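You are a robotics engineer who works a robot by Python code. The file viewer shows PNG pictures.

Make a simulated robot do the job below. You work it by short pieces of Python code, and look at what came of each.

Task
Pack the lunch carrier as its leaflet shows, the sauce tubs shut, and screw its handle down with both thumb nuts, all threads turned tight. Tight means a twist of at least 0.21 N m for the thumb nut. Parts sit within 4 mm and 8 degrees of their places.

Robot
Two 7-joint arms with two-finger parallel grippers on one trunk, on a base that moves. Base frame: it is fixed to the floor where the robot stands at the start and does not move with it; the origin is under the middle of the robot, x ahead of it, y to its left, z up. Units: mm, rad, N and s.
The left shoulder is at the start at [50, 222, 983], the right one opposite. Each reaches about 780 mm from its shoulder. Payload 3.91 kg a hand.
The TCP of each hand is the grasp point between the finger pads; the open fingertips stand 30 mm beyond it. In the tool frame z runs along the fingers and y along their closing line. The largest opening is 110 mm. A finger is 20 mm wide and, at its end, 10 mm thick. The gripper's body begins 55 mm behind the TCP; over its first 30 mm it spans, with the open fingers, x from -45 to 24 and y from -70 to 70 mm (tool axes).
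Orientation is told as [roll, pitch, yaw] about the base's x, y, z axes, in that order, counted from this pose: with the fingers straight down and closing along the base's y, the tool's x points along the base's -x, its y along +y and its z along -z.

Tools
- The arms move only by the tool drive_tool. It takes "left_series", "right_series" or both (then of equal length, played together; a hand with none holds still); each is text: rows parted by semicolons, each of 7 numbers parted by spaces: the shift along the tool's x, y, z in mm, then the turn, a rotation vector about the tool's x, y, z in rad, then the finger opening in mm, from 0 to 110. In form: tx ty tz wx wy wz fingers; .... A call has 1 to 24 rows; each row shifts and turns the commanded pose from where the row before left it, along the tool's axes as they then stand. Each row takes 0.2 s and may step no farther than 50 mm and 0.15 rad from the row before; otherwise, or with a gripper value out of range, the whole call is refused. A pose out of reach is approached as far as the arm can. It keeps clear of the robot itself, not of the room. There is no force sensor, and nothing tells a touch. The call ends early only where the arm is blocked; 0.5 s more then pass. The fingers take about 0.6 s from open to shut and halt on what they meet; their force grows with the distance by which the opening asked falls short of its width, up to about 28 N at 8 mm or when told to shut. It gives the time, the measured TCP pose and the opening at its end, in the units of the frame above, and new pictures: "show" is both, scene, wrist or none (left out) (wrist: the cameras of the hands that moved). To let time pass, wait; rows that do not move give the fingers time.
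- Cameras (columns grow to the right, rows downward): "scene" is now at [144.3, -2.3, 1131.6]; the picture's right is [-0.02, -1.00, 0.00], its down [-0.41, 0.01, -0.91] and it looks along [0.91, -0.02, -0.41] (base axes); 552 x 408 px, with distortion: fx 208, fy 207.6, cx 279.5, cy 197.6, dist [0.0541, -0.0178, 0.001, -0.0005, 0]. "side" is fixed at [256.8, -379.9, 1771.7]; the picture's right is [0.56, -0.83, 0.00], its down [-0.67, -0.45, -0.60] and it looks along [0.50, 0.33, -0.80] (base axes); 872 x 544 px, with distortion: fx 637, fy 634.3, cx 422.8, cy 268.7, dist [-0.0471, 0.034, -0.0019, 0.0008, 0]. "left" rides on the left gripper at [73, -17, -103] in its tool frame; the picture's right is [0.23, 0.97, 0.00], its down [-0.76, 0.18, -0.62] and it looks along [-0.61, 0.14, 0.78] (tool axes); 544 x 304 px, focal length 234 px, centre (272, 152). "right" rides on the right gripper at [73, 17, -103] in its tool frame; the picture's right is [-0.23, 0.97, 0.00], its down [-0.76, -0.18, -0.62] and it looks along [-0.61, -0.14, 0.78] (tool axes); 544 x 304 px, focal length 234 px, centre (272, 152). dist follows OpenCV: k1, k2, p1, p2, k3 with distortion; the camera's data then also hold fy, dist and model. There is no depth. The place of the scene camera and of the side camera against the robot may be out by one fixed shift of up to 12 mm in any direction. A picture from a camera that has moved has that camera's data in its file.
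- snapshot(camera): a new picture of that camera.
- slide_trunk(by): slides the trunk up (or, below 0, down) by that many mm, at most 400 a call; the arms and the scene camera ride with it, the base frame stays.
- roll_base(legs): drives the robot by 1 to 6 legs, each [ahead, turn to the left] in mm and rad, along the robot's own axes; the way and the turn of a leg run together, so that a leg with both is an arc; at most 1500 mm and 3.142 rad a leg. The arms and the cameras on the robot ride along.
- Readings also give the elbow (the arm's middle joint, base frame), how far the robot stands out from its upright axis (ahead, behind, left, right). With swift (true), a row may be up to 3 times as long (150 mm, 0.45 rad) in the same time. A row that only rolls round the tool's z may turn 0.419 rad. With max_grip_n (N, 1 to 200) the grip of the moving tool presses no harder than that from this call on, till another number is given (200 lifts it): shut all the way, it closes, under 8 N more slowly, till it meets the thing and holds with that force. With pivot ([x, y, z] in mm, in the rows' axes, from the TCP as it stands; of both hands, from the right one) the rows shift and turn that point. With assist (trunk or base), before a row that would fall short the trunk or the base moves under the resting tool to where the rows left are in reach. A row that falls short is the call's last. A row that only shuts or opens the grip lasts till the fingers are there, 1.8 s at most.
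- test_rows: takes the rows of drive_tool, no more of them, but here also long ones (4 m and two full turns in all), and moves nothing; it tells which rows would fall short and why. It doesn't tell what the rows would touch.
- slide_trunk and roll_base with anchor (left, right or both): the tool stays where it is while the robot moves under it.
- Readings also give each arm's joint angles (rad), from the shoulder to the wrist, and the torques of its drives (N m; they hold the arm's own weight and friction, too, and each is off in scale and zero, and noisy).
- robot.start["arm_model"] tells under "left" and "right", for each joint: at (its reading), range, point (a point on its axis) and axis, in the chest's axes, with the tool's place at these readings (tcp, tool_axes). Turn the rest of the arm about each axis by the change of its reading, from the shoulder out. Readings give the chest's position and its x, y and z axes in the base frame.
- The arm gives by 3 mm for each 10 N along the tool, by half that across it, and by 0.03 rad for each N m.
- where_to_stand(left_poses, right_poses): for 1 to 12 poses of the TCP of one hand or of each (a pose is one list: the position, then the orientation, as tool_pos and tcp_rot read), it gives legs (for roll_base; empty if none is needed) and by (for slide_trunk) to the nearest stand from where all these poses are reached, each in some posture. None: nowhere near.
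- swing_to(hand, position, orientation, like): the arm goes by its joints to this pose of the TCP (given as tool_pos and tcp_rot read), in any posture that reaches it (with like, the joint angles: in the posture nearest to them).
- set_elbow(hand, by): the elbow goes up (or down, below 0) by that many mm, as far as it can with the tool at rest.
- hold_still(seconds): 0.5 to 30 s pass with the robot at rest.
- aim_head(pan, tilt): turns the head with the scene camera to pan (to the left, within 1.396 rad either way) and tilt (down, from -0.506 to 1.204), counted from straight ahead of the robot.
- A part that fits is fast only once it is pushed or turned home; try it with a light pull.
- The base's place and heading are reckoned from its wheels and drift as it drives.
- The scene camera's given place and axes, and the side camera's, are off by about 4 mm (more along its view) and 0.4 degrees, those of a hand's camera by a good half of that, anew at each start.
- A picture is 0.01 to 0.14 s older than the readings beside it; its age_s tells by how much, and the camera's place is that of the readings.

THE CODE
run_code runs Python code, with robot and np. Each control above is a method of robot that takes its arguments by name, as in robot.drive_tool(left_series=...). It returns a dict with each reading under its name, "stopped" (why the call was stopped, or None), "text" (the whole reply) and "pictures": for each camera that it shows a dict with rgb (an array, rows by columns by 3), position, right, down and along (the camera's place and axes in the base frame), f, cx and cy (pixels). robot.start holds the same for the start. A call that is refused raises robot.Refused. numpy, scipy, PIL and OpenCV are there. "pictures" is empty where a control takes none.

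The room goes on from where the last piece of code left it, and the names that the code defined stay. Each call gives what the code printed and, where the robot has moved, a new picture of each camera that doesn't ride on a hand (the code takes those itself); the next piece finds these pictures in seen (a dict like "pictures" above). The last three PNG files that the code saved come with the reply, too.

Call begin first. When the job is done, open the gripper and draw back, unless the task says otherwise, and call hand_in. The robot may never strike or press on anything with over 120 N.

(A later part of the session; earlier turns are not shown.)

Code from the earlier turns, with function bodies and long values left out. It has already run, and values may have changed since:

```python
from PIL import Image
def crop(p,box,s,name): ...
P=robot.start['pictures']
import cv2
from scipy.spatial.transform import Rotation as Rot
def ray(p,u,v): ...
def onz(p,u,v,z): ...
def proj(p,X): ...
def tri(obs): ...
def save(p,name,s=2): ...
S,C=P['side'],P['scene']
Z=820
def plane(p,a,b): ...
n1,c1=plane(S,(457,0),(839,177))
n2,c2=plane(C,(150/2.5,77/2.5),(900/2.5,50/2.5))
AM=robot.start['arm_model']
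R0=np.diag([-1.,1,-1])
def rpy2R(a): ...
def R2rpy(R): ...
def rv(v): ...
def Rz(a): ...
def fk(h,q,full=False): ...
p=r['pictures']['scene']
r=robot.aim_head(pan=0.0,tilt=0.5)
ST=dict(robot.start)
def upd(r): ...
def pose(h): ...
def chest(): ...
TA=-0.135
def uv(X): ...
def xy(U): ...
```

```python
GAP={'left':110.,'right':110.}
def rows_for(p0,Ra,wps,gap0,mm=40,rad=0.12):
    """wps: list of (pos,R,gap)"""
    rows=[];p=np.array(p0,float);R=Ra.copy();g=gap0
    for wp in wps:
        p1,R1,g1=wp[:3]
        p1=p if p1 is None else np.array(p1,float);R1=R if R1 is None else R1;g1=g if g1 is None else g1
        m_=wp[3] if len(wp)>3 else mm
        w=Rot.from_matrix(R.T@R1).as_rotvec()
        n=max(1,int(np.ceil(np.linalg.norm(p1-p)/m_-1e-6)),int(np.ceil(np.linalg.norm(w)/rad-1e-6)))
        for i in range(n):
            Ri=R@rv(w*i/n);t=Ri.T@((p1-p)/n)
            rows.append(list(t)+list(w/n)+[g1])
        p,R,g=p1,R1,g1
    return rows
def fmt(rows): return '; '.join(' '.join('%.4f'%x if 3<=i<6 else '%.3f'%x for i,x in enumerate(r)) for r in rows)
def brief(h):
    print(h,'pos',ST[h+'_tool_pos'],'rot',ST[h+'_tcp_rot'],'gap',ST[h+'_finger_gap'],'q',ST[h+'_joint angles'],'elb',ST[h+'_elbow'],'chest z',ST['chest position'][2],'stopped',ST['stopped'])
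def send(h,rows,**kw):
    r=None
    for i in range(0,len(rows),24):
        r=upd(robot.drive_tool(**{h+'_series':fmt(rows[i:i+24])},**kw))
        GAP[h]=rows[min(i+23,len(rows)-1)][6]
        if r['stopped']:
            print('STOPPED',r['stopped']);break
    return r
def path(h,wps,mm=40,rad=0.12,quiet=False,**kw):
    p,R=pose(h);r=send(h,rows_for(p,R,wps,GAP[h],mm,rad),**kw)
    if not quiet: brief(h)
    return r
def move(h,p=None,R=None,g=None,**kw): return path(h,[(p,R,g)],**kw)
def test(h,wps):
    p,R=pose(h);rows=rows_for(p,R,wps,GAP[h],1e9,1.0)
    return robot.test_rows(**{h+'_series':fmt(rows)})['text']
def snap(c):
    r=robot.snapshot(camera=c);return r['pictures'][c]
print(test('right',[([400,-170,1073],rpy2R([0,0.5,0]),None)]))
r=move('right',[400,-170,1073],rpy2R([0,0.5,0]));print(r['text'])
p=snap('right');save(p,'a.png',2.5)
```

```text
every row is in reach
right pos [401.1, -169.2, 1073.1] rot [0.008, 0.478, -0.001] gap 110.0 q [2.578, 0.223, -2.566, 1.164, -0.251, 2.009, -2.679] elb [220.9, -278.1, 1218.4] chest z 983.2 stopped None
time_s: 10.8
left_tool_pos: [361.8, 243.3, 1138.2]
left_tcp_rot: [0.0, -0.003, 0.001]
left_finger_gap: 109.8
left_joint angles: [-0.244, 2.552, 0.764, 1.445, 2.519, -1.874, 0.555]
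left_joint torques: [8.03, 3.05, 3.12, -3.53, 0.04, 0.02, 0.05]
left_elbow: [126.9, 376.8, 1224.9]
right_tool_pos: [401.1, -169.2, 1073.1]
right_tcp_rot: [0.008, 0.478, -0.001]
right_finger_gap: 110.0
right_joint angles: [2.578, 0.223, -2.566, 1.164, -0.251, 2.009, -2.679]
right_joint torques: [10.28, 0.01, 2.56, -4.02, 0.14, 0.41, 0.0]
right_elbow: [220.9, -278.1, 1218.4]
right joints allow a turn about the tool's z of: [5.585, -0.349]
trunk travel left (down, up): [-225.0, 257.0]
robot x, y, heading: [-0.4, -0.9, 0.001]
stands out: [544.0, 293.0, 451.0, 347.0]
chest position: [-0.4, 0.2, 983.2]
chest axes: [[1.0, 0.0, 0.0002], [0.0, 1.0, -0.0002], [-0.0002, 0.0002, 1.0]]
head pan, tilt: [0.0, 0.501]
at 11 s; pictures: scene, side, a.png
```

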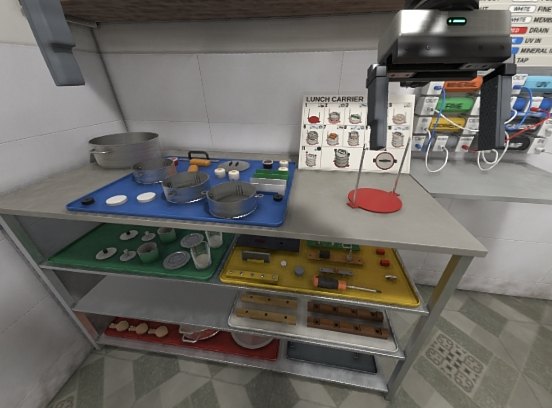

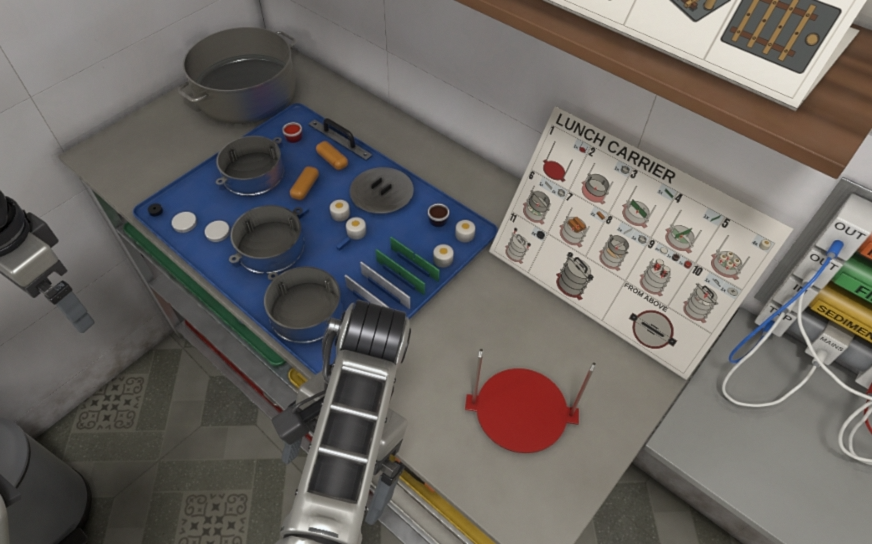

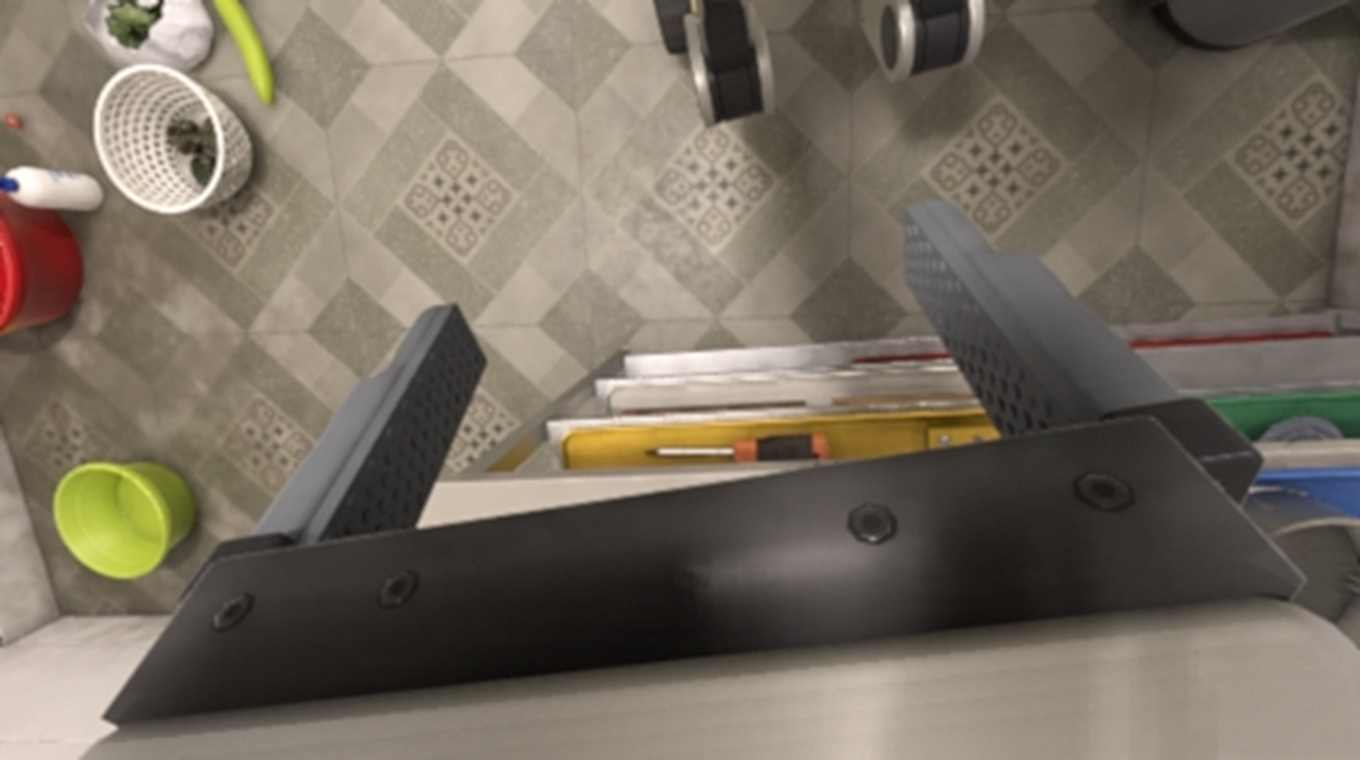

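```python
pk=p
r=move('right',[430,-170,1050],rpy2R([0,0,0]))
r=path('right',[(None,rpy2R([0,0,-1.5]),None),(None,rpy2R([0,0,-3.0]),None)],rad=0.3)
p=snap('right');save(p,'a.png',2.5);pk2=p;print(ST['stands out'])
```

```text
right pos [428.6, -169.5, 1048.9] rot [-0.007, -0.005, 0.002] gap 110.0 q [2.628, 0.449, -2.307, 1.477, -0.674, 1.597, -2.47] elb [192.9, -338.0, 1214.4] chest z 983.5 stopped None
right pos [428.8, -169.5, 1048.6] rot [0.0, -0.002, -3.005] gap 110.0 q [2.569, 0.489, -2.208, 1.468, -0.735, 1.646, 0.583] elb [207.3, -347.8, 1202.6] chest z 981.7 stopped None
[532.0, 293.0, 451.0, 422.0]
at 15 s; pictures: scene, side, a.png
```

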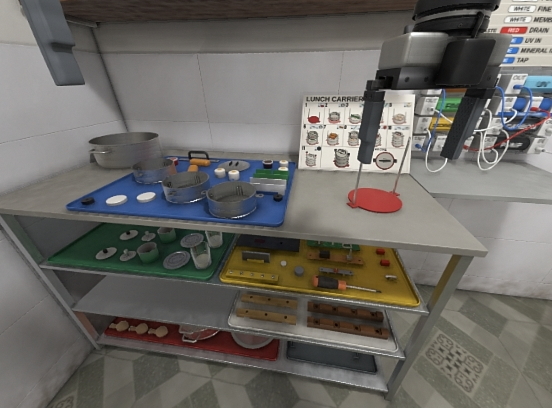

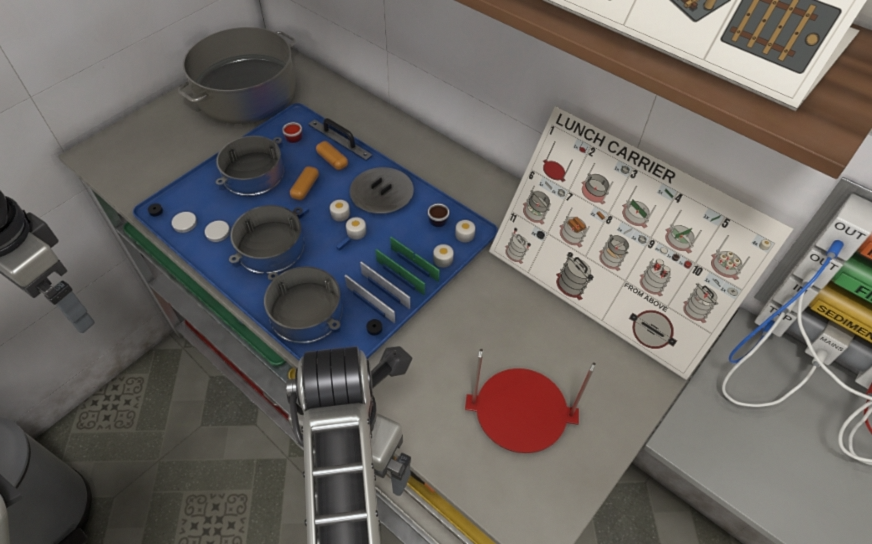

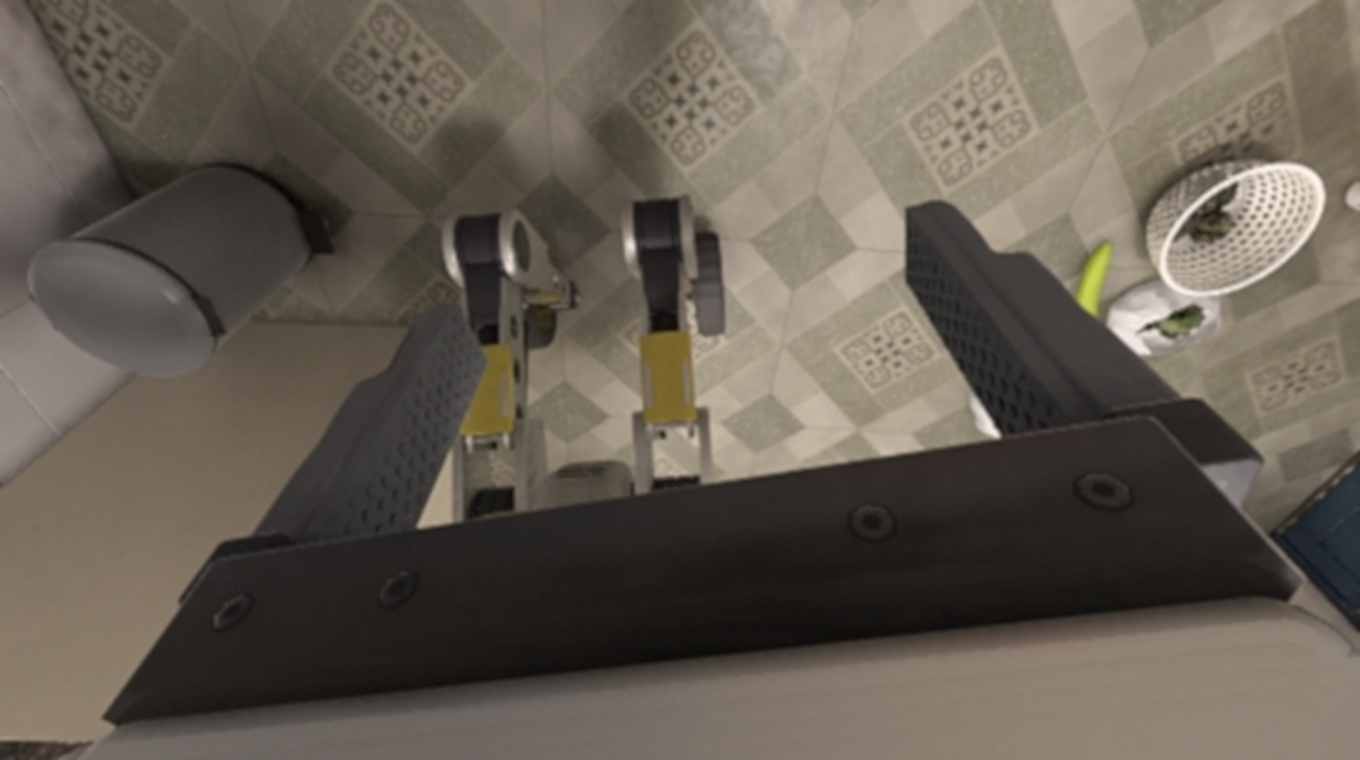

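```python
r=upd(robot.aim_head(pan=0.0,tilt=1.1));ph=r['pictures']['scene']
print(tri([(ph,325,267),(pk,735/2.5,120/2.5),(pk2,657/2.5,199/2.5)]))
print(tri([(ph,240,267),(pk,935/2.5,72/2.5),(pk2,480/2.5,214/2.5)]))
print('wheel',onz(pk2,708/2.5,233/2.5,100),onz(pk2,722/2.5,333/2.5,100))
print('bin',onz(pk2,330/2.5,230/2.5,20),onz(pk2,230/2.5,165/2.5,0), tri([(pk2,222/2.5,335/2.5),(ph,72,300)]))
upd(robot.aim_head(pan=0.0,tilt=0.5))
for h in ('left','right'):
  for U in ([900,300,860],[940,200,860],[950,300,860],[900,100,860],[900,450,860],[916,576,860],[800,0,1000],[860,0,1000]):
    X=xy(U);w=robot.where_to_stand(**{h+'_poses':[list(X)+[0,0,0]]})
    if w['legs'] is None: print(h,U,None);continue
    x=np.zeros(2);th=0
    for a,t in w['legs']:
        x+=a*np.array([np.cos(th+t/2),np.sin(th+t/2)]);th+=t
    print(h,U,uv([*x,0])[:2],round(th-TA,2),w['by'])
```

```text
(array([ 214.28, -127.35,  416.45]), [10.2, 3.4, 7.1])
(array([212.66, 121.31, 396.9 ]), [0.7, 2.3, 2.0])
wheel [  17.67 -186.41  100.  ] [-215.96 -202.26  100.  ]
bin [ 58.8  586.12  20.  ] [198.35 730.87   0.  ] (array([124.46, 471.67, 515.35]), [7.2, 7.2])
left [900, 300, 860] [212.96 104.45] -0.91 0.0
left [940, 200, 860] [222.95  30.28] -0.91 0.0
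left [950, 300, 860] [212.96 104.45] -0.91 0.0
left [900, 100, 860] [233.11 -43.87] -0.91 0.0
left [900, 450, 860] [192.77 253.16] -0.91 0.0
left [916, 576, 860] None
left [800, 0, 1000] [233.11 -43.87] -0.39 100.0
left [860, 0, 1000] [233.11 -43.87] -0.91 0.0
right [900, 300, 860] [192.77 253.16] 1.18 0.0
right [940, 200, 860] [202.75 178.91] 1.18 0.0
right [950, 300, 860] [192.77 253.16] 1.18 0.0
right [900, 100, 860] [222.95  30.28] 1.18 0.0
right [900, 450, 860] [192.77 253.16] 1.71 0.0
right [916, 576, 860] None
right [800, 0, 1000] [222.95  30.28] 0.66 0.0
right [860, 0, 1000] [212.96 104.45] 0.66 200.0
at 17 s; pictures: scene, side
```

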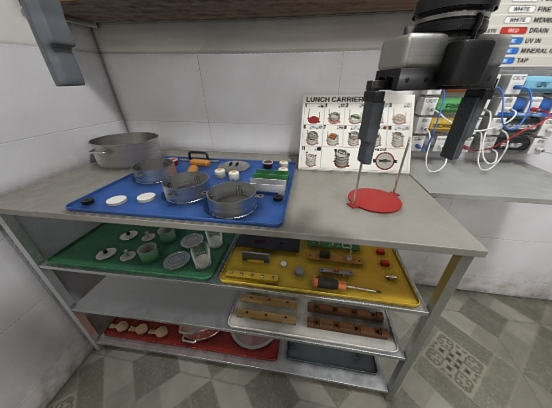

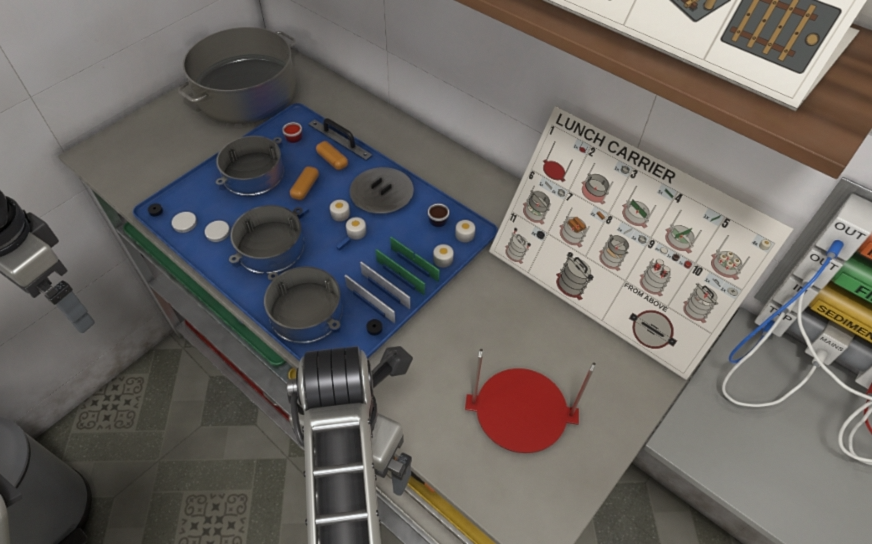

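```python
r=path('right',[([400,-200,1050],rpy2R([0,0,-1.5]),None),([380,-220,1000],rpy2R([0,0,0]),None)],rad=0.14)
r=move('left',[360,243,1020],rpy2R([0,0,0]))
r=upd(robot.slide_trunk(by=130));print(r['text'])
X,e=tri([(ph,838/2,305/2),(pk,549/2.5,423/2.5),(P['right'],452/2.5,181/2.5)]);print('shelf1 corner',uv(X),e)
X,e=tri([(ph,766/2,381/2),(pk,597/2.5,381/2.5),(P['right'],504/2.5,119/2.5)]);print('shelf2 corner',uv(X),e)
X,e=tri([(ph,724/2,428/2),(pk,624/2.5,353/2.5),(P['right'],537/2.5,82/2.5)]);print('shelf3 corner',uv(X),e)
X,e=tri([(ph,1031/2,152/2),(P['right'],299/2.5,277/2.5),(C,1205/2.5,675/2.5)]);print('top corner',uv(X),e)
r=upd(robot.aim_head(pan=0.0,tilt=1.1));ph2=r['pictures']['scene'];save(ph2,'a.png',2)
```

```text
right pos [381.7, -219.5, 1001.8] rot [0.005, -0.001, 0.007] gap 110.0 q [2.241, 0.885, -1.71, 1.824, -1.058, 1.827, -2.171] elb [209.7, -440.2, 1105.2] chest z 982.1 stopped None
left pos [360.8, 243.8, 1019.2] rot [0.002, -0.003, 0.001] gap 109.8 q [-0.319, 2.365, 0.742, 1.848, 2.36, -1.595, 0.716] elb [134.4, 419.9, 1188.0] chest z 981.9 stopped None
time_s: 25.3
left_tool_pos: [360.8, 244.0, 1150.0]
left_tcp_rot: [0.0, -0.001, 0.001]
left_finger_gap: 109.8
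left_joint angles: [-0.323, 2.361, 0.744, 1.848, 2.358, -1.595, 0.717]
left_joint torques: [8.57, 4.84, 4.36, -3.76, 0.15, -0.13, -0.02]
left_elbow: [134.4, 421.9, 1317.1]
right_tool_pos: [380.8, -219.8, 1130.1]
right_tcp_rot: [0.003, -0.001, 0.005]
right_finger_gap: 110.0
right_joint angles: [2.255, 0.881, -1.731, 1.824, -1.052, 1.817, -2.171]
right_joint torques: [9.35, -3.07, 5.21, -2.58, 0.16, 0.11, -0.07]
right_elbow: [211.5, -439.3, 1239.9]
trunk travel left (down, up): [-355.0, 127.0]
robot x, y, heading: [-0.4, -0.9, 0.001]
stands out: [428.0, 293.0, 497.0, 505.0]
chest position: [-0.3, 0.9, 1113.1]
chest axes: [[1.0, 0.0, -0.0001], [0.0, 1.0, 0.0], [0.0001, 0.0, 1.0]]
head pan, tilt: [0.0, 0.499]
shelf1 corner [ 562.42 -326.47  576.81] [9.5, 5.3, 4.7]
shelf2 corner [ 561.63 -325.55  348.24] [8.3, 4.7, 4.1]
shelf3 corner [ 560.5  -328.12  111.77] [7.6, 2.5, 6.7]
top corner [ 536.11 -355.22  816.73] [6.6, 8.5, 7.7]
at 27 s; pictures: scene, side, a.png
```

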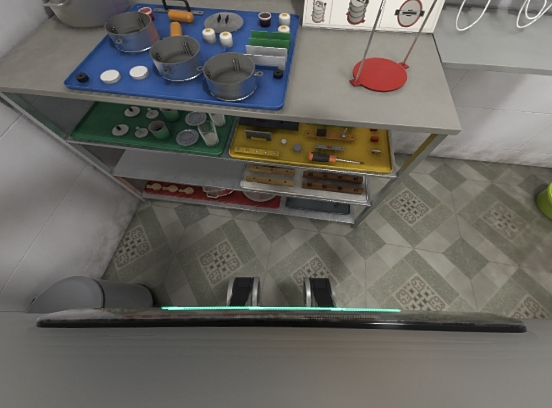

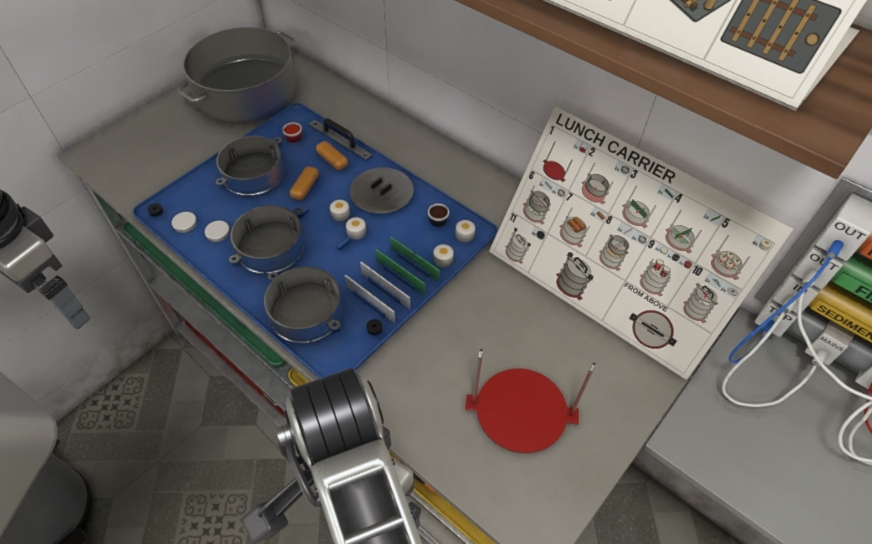

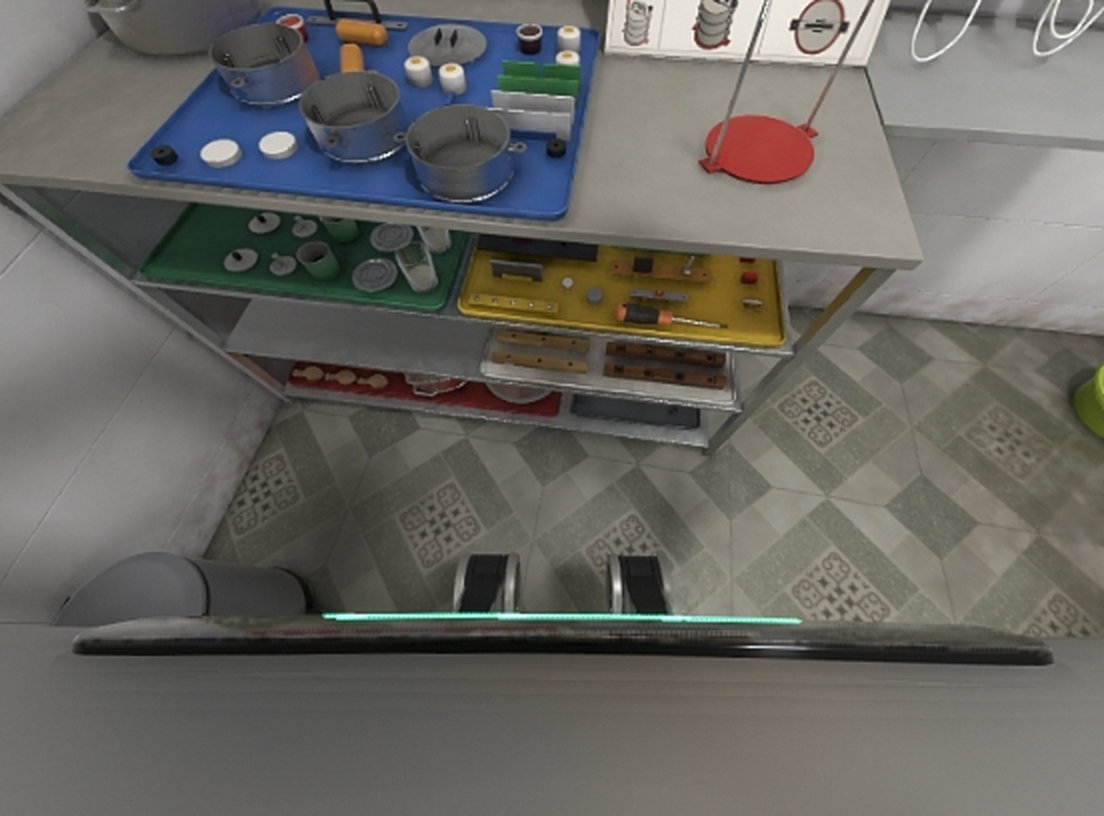

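```python
def basepose(): return np.array(ST['robot x, y, heading'],float)
def wrap(a): return (a+np.pi)%(2*np.pi)-np.pi
def goto(U,hd,back=False):
    x,y,th=basepose();T=xy([U[0],U[1],0]);d=T[:2]-[x,y];L=np.linalg.norm(d);a=np.arctan2(d[1],d[0])
    if back: a=wrap(a+np.pi);L=-L
    legs=[[0,float(wrap(a-th))],[float(L),0],[0,float(wrap(hd+TA-a))]]
    print(legs);r=upd(robot.roll_base(legs=legs));print(r['text']);return r
r=goto([300,60],0)
save(r['pictures']['scene'],'a.png',2.5)
```

```text
[[0, 0.06424580191881368], [306.39775656855505, 0], [0, -0.2002458019188138]]
time_s: 33.6
left_tool_pos: [613.2, 282.5, 1150.1]
left_tcp_rot: [-0.001, -0.002, 0.063]
left_finger_gap: 109.8
left_joint angles: [-0.321, 2.361, 0.744, 1.847, 2.358, -1.599, 0.716]
left_joint torques: [8.14, 4.26, 4.14, -3.43, 0.06, -0.02, 0.03]
left_elbow: [377.0, 445.7, 1319.7]
right_tool_pos: [661.6, -178.3, 1130.2]
right_tcp_rot: [0.003, 0.004, 0.067]
right_finger_gap: 110.0
right_joint angles: [2.255, 0.881, -1.73, 1.822, -1.049, 1.82, -2.173]
right_joint torques: [8.92, -2.59, 5.02, -2.39, 0.06, 0.02, -0.05]
right_elbow: [505.3, -410.4, 1239.3]
trunk travel left (down, up): [-355.0, 128.0]
robot x, y, heading: [271.3, 16.8, 0.064]
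stands out: [428.0, 293.0, 497.0, 505.0]
chest position: [268.6, 16.9, 1113.0]
chest axes: [[0.9981, 0.0623, 0.0], [-0.0623, 0.9981, 0.0], [0.0, 0.0, 1.0]]
head pan, tilt: [0.0, 1.098]
stopped in leg 2: the robot was blocked (the scanner: something stands in the base's way); the commanded pose is now the measured one
at 34 s; pictures: scene, side, a.png
```

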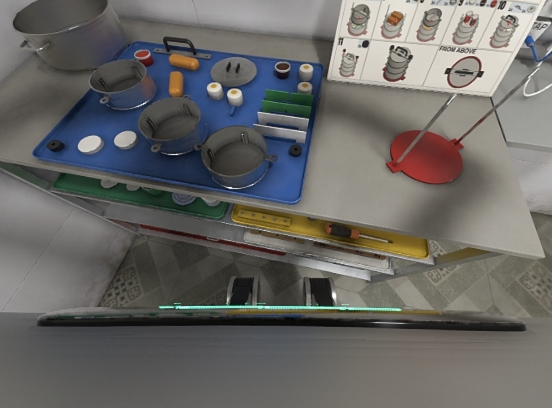

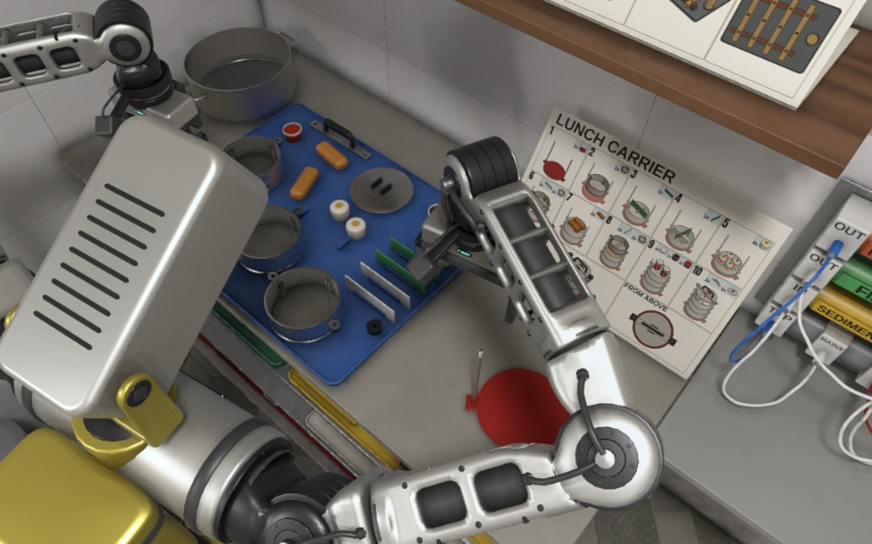

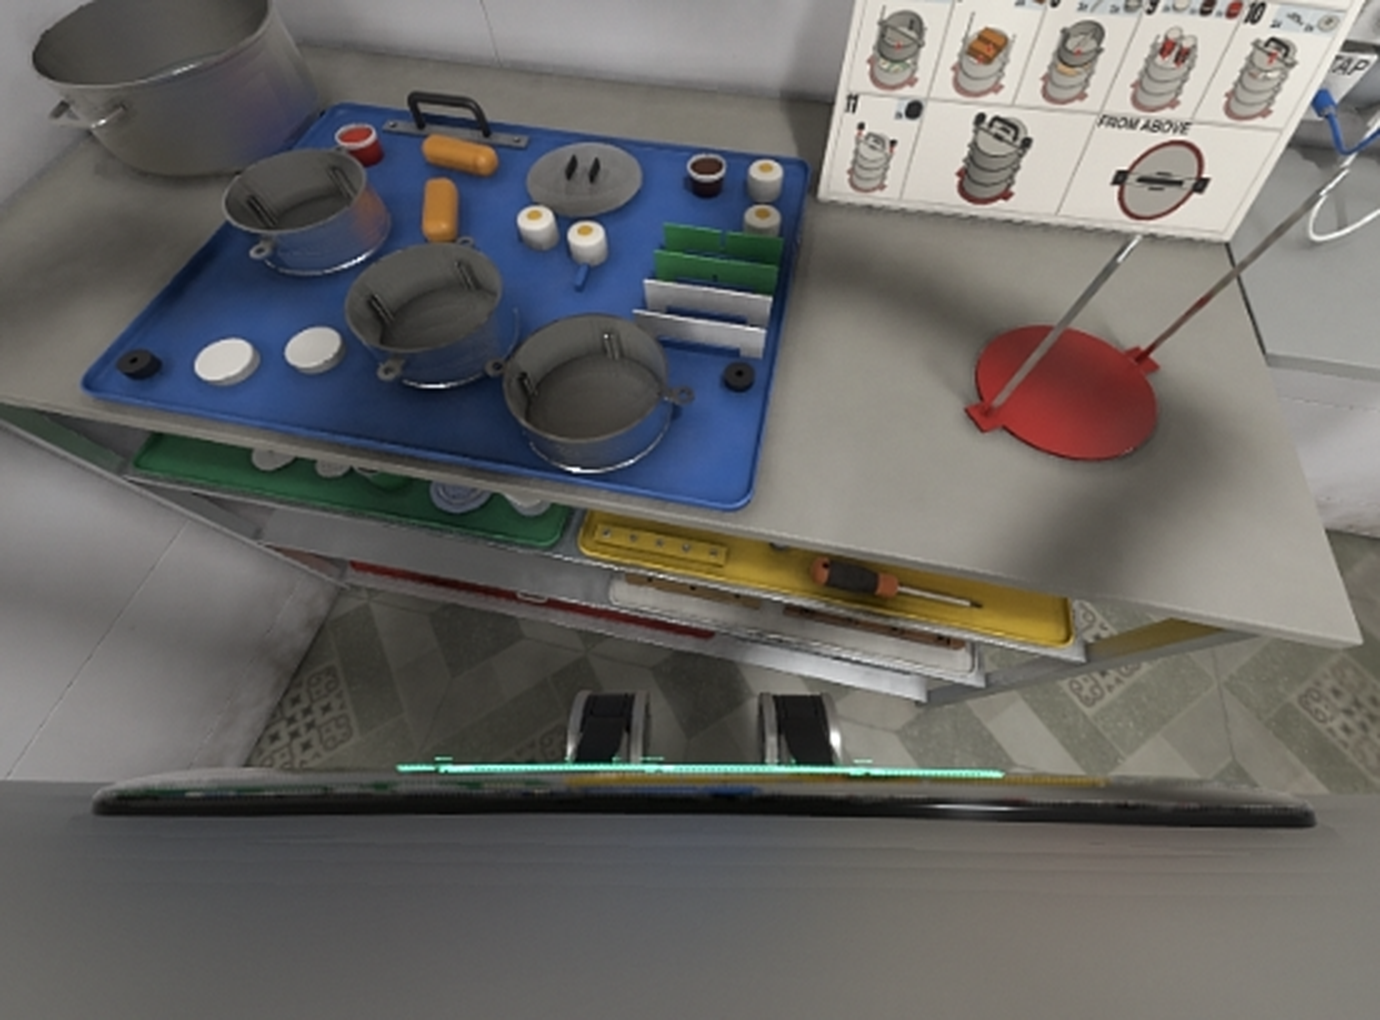

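```python
r=upd(robot.roll_base(legs=[[0,-0.2]]));print(ST['robot x, y, heading'],ST['stopped'])
def TR(roll=0,pitch=0,yaw=0): return Rz(TA)@rpy2R([roll,pitch,yaw])
CAM={'right':np.array([73,17,-103.]),'left':np.array([73,-17,-103.])}
brief('right')
R=TR(0,-0.7,0)
cam=xy([820,-140,1065]);T=cam-R@CAM['right'];print(uv(T))
print(test('right',[(xy([800,-140,1110]),R,None),(T,R,None)]))
r=path('right',[(xy([800,-140,1110]),R,None),(T,R,None)])
p=snap('right');L1=p;save(p['rgb'][::-1,::-1],'a.png',3)
```

```text
[266.8, 17.0, -0.132] None
right pos [616.3, -252.1, 1130.9] rot [0.004, 0.001, -0.13] gap 110.0 q [2.255, 0.883, -1.73, 1.822, -1.051, 1.819, -2.173] elb [421.0, -444.0, 1241.5] chest z 1113.0 stopped None
[ 942.19 -157.   1033.25]
every row is in reach
right pos [912.4, -284.2, 1033.6] rot [0.003, -0.695, -0.135] gap 110.0 q [1.833, 0.539, -1.819, 1.168, -1.761, 1.0, -2.412] elb [524.2, -381.2, 1175.8] chest z 1113.2 stopped None
at 37 s; pictures: scene, side, a.png
```

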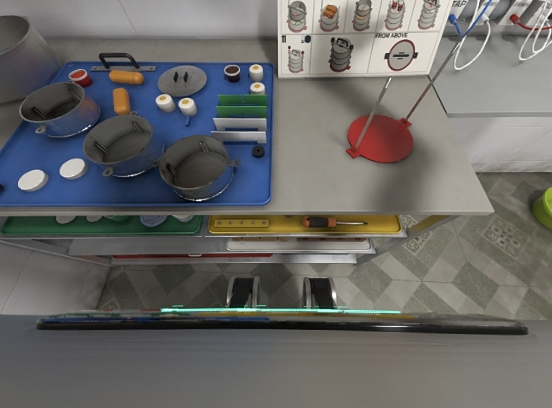

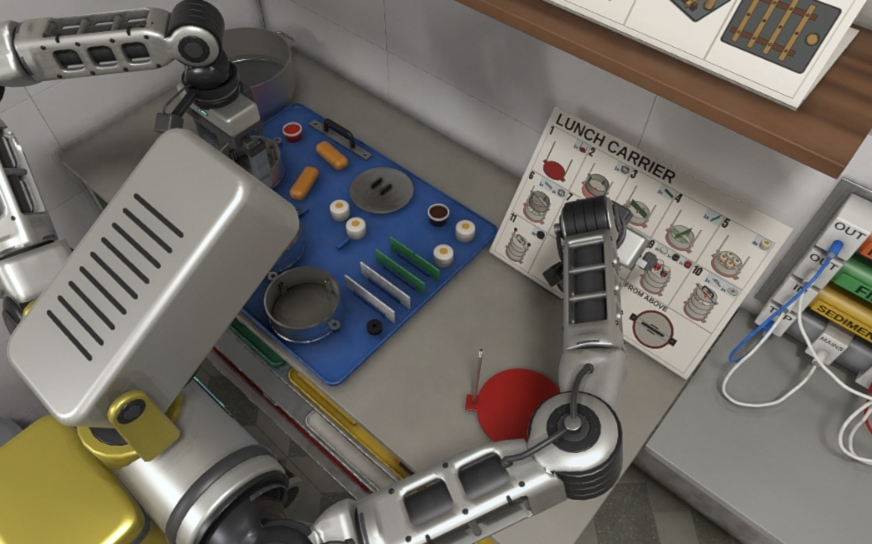

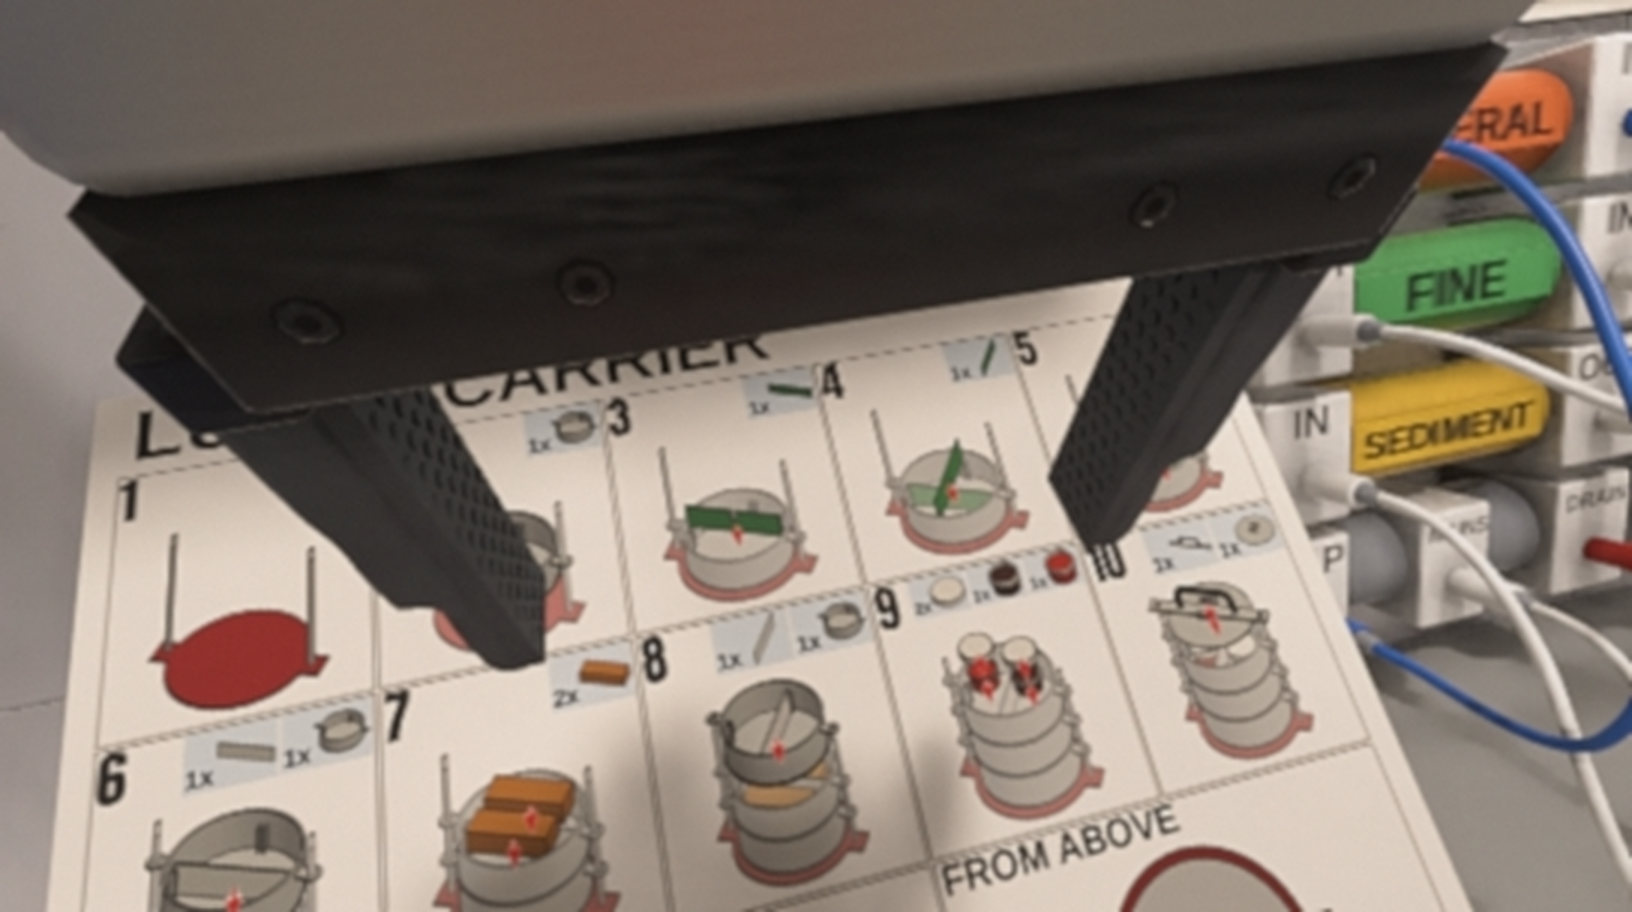

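```python
LV=[L1]
for c in ([835,-40,1065],[835,-240,1065],[825,-240,1035],[825,-140,1035],[825,-40,1035]):
    T=xy(c)-R@CAM['right'];move('right',T,R,quiet=True);print(uv(pose('right')[0]),ST['right_elbow'],ST['stopped']);LV.append(snap('right'))
for i,n in ((1,'a'),(2,'b'),(5,'c')): save(LV[i]['rgb'][::-1,::-1],n+'.png',3)
```

```text
[ 957.85  -55.99 1032.  ] [565.3, -305.4, 1176.3] None
[ 957.48 -257.58 1032.4 ] [506.9, -406.1, 1163.9] None
[ 948.28 -256.71 1004.6 ] [500.4, -418.3, 1155.3] None
[ 946.33 -156.15 1003.9 ] [527.8, -374.6, 1164.7] None
[ 948.02  -58.64 1002.8 ] [561.9, -316.2, 1164.1] None
at 43 s; pictures: scene, side, a.png, b.png, c.png
```

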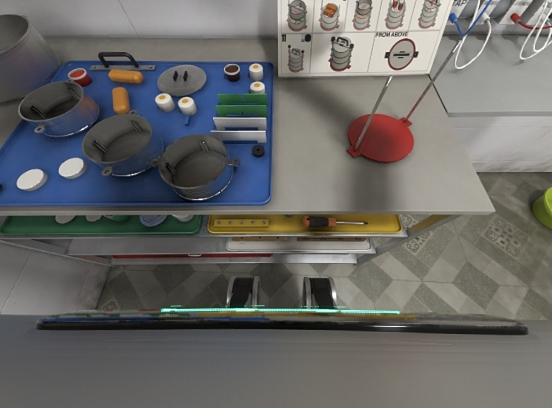

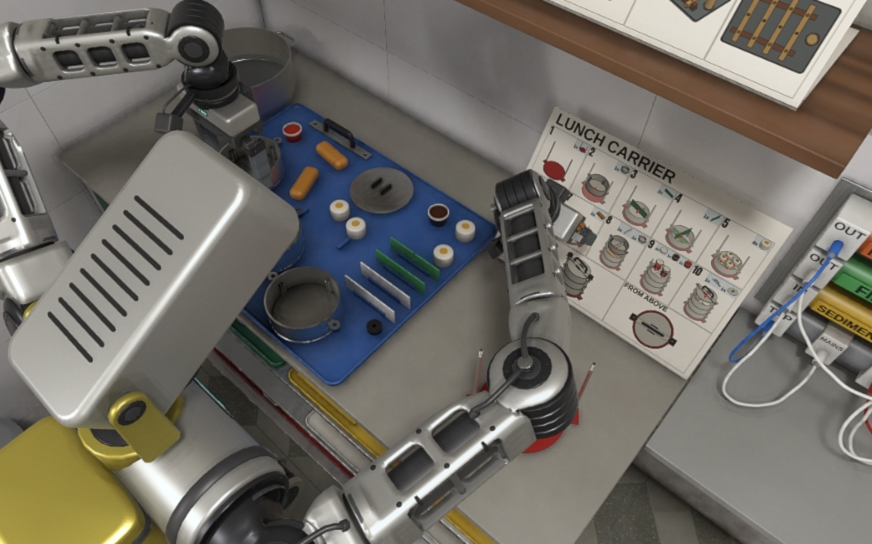

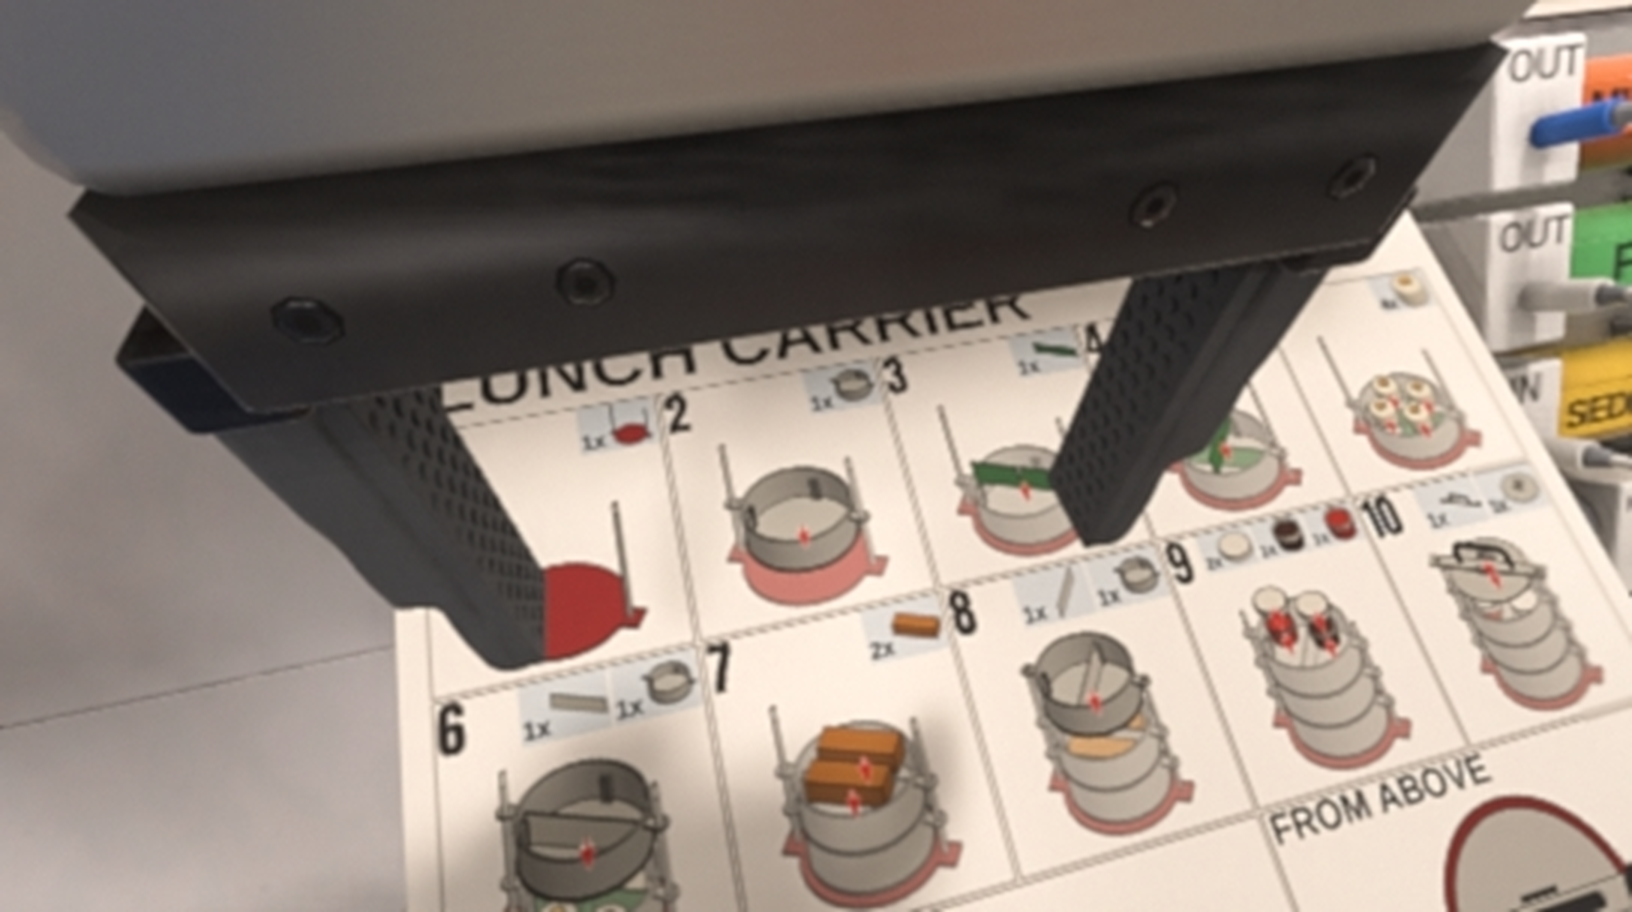

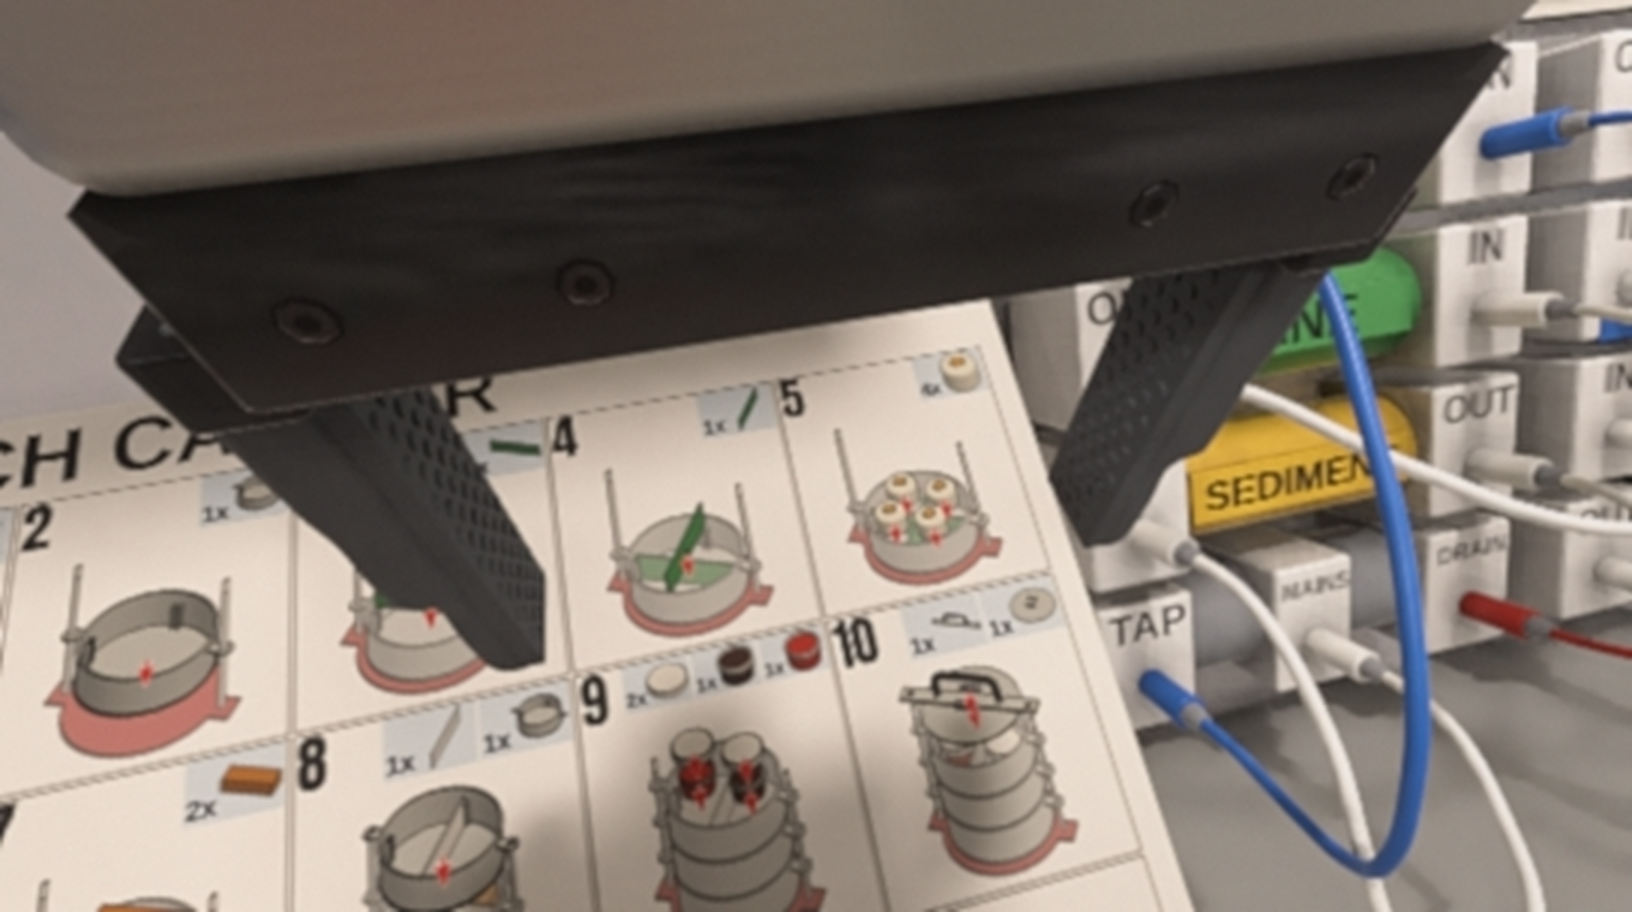

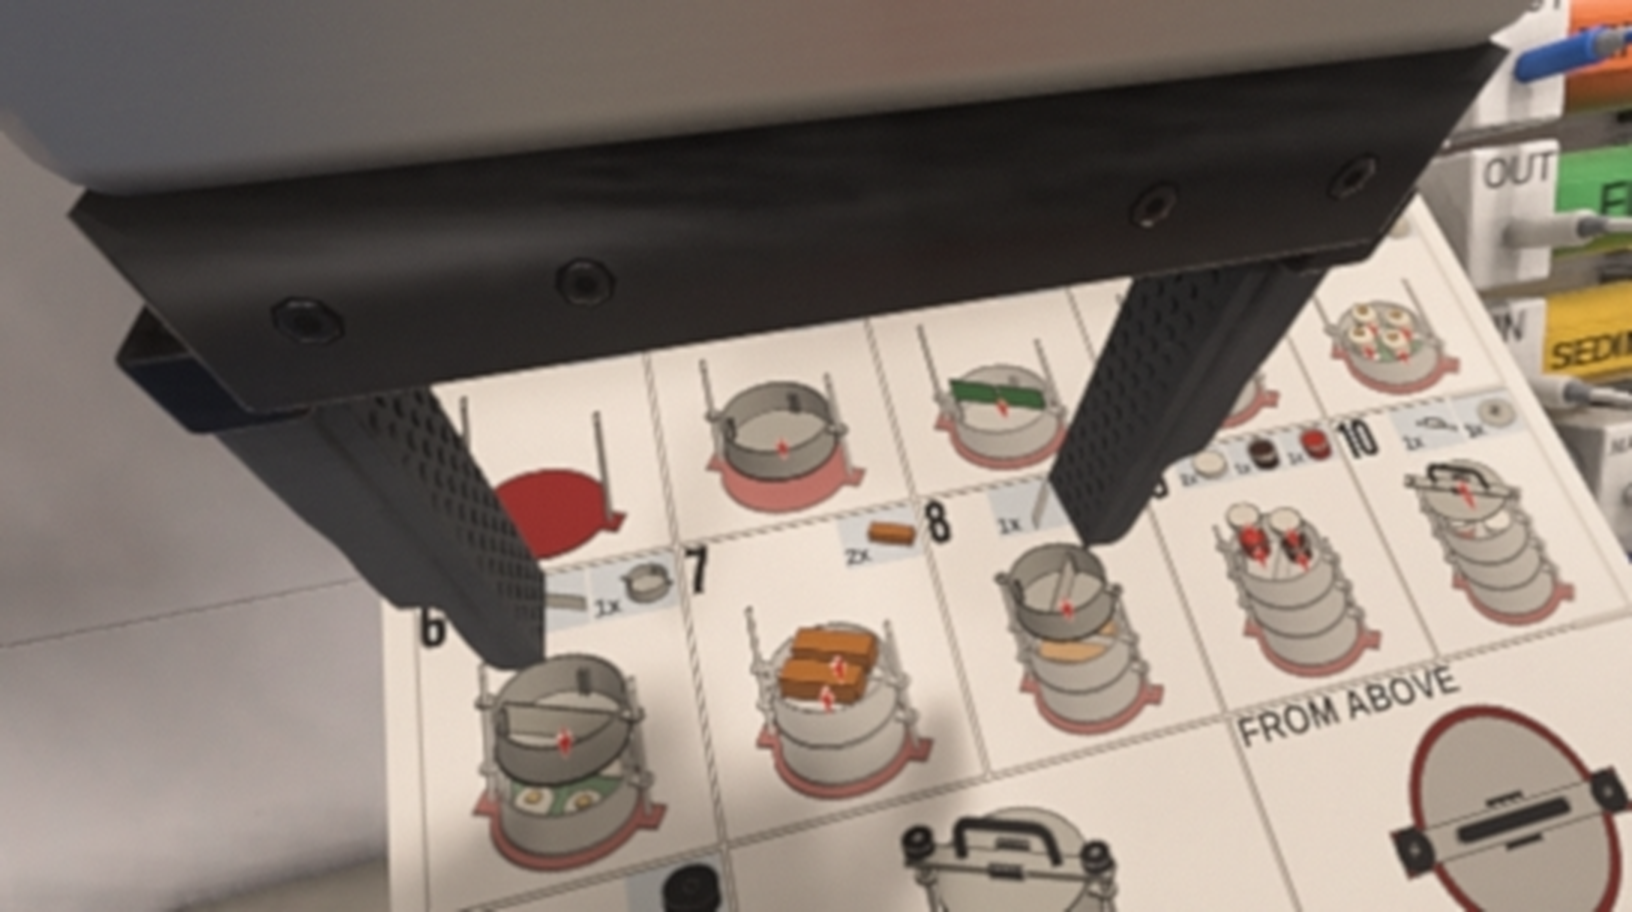

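```python
sift=cv2.SIFT_create(contrastThreshold=0.02)
def handmask(h):
    m=np.full((304,544),255,np.uint8)
    poly=np.array([(0,760),(90,700),(170,600),(250,520),(345,385),(380,360),(430,300),(462,295),(495,360),(430,520),(990,435),(895,290),(900,200),(945,190),(1000,243),(1040,245),(1180,390),(1210,390),(1275,460),(1255,505),(1360,620),(1360,760)])/2.5
    if h=='left': poly[:,0]=544-poly[:,0]
    cv2.fillPoly(m,[poly.astype(np.int32)],0);return cv2.erode(m,np.ones((7,7),np.uint8))
def feats(p,h):
    g=cv2.resize(cv2.cvtColor(p['rgb'],cv2.COLOR_RGB2GRAY),None,fx=2,fy=2,interpolation=cv2.INTER_CUBIC)
    k,d=sift.detectAndCompute(g,cv2.resize(handmask(h),None,fx=2,fy=2))
    return np.array([((a.pt[0]+0.5)/2-0.5,(a.pt[1]+0.5)/2-0.5) for a in k]),d
def match(f1,f2):
    m=cv2.BFMatcher().knnMatch(f1[1],f2[1],k=2)
    return [(a.queryIdx,a.trainIdx) for a,b in m if a.distance<0.7*b.distance]
F=[feats(p,'right') for p in LV]
pts=[]
for i in range(6):
    for j in range(i+1,6):
        if np.linalg.norm(LV[i]['position']-LV[j]['position'])<80: continue
        for a,b in match(F[i],F[j]):
            X,e=tri([(LV[i],*F[i][0][a]),(LV[j],*F[j][0][b])]);U=uv(X)
            if max(e)<1 and 940<U[0]<1110 and -340<U[1]<50 and abs(U[0]-(953+(U[2]-820)*0.535))<30: pts.append(U)
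pts=np.array(pts);print(len(pts))
k=np.ones(len(pts),bool)
for it in range(5):
    A=np.c_[pts[:,1],pts[:,2]-950,np.ones(len(pts))];c=np.linalg.lstsq(A[k],pts[k,0],rcond=None)[0];res=A@c-pts[:,0];k=abs(res)<2.5*res[k].std()
print(c,res[k].std(),k.sum());LC=c
def rect(p,O,ex,ey,w,h,s):
    xs,ys=np.meshgrid(np.arange(int(w*s))/s,np.arange(int(h*s))/s)
    X=np.array(O)+xs.reshape(-1,1)*ex+ys.reshape(-1,1)*ey
    q=proj(p,X).astype(np.float32).reshape(xs.shape+(2,))
    return cv2.remap(p['rgb'],q[...,0],q[...,1],cv2.INTER_CUBIC)
def leaf(p,v0,s0,w,h,s):
    ex=xy([-c[0],-1,0]);ex/=np.linalg.norm(ex);ey=xy([-c[1],0,-1]);ey/=np.linalg.norm(ey)
    O=xy([c[0]*v0+c[2],v0,950])+ey*s0
    return rect(p,O,ex,ey,w,h,s)
Image.fromarray(np.hstack([leaf(LV[1],-10,-115,100,100,7),leaf(LV[0],-90,-115,170,100,7)])).save('a.png')
Image.fromarray(np.hstack([leaf(LV[5],60,-30,160,100,7),leaf(LV[4],-90,-30,90,100,7)])).save('b.png')
Image.fromarray(np.hstack([leaf(LV[3],-170,-30,170,100,7),leaf(LV[2],-250,-115,90,100,7)])).save('c.png')
```

```text
2683
[   0.      0.56 1040.82] 2.986098611184337 2655
at 43 s; pictures: a.png, b.png, c.png
```

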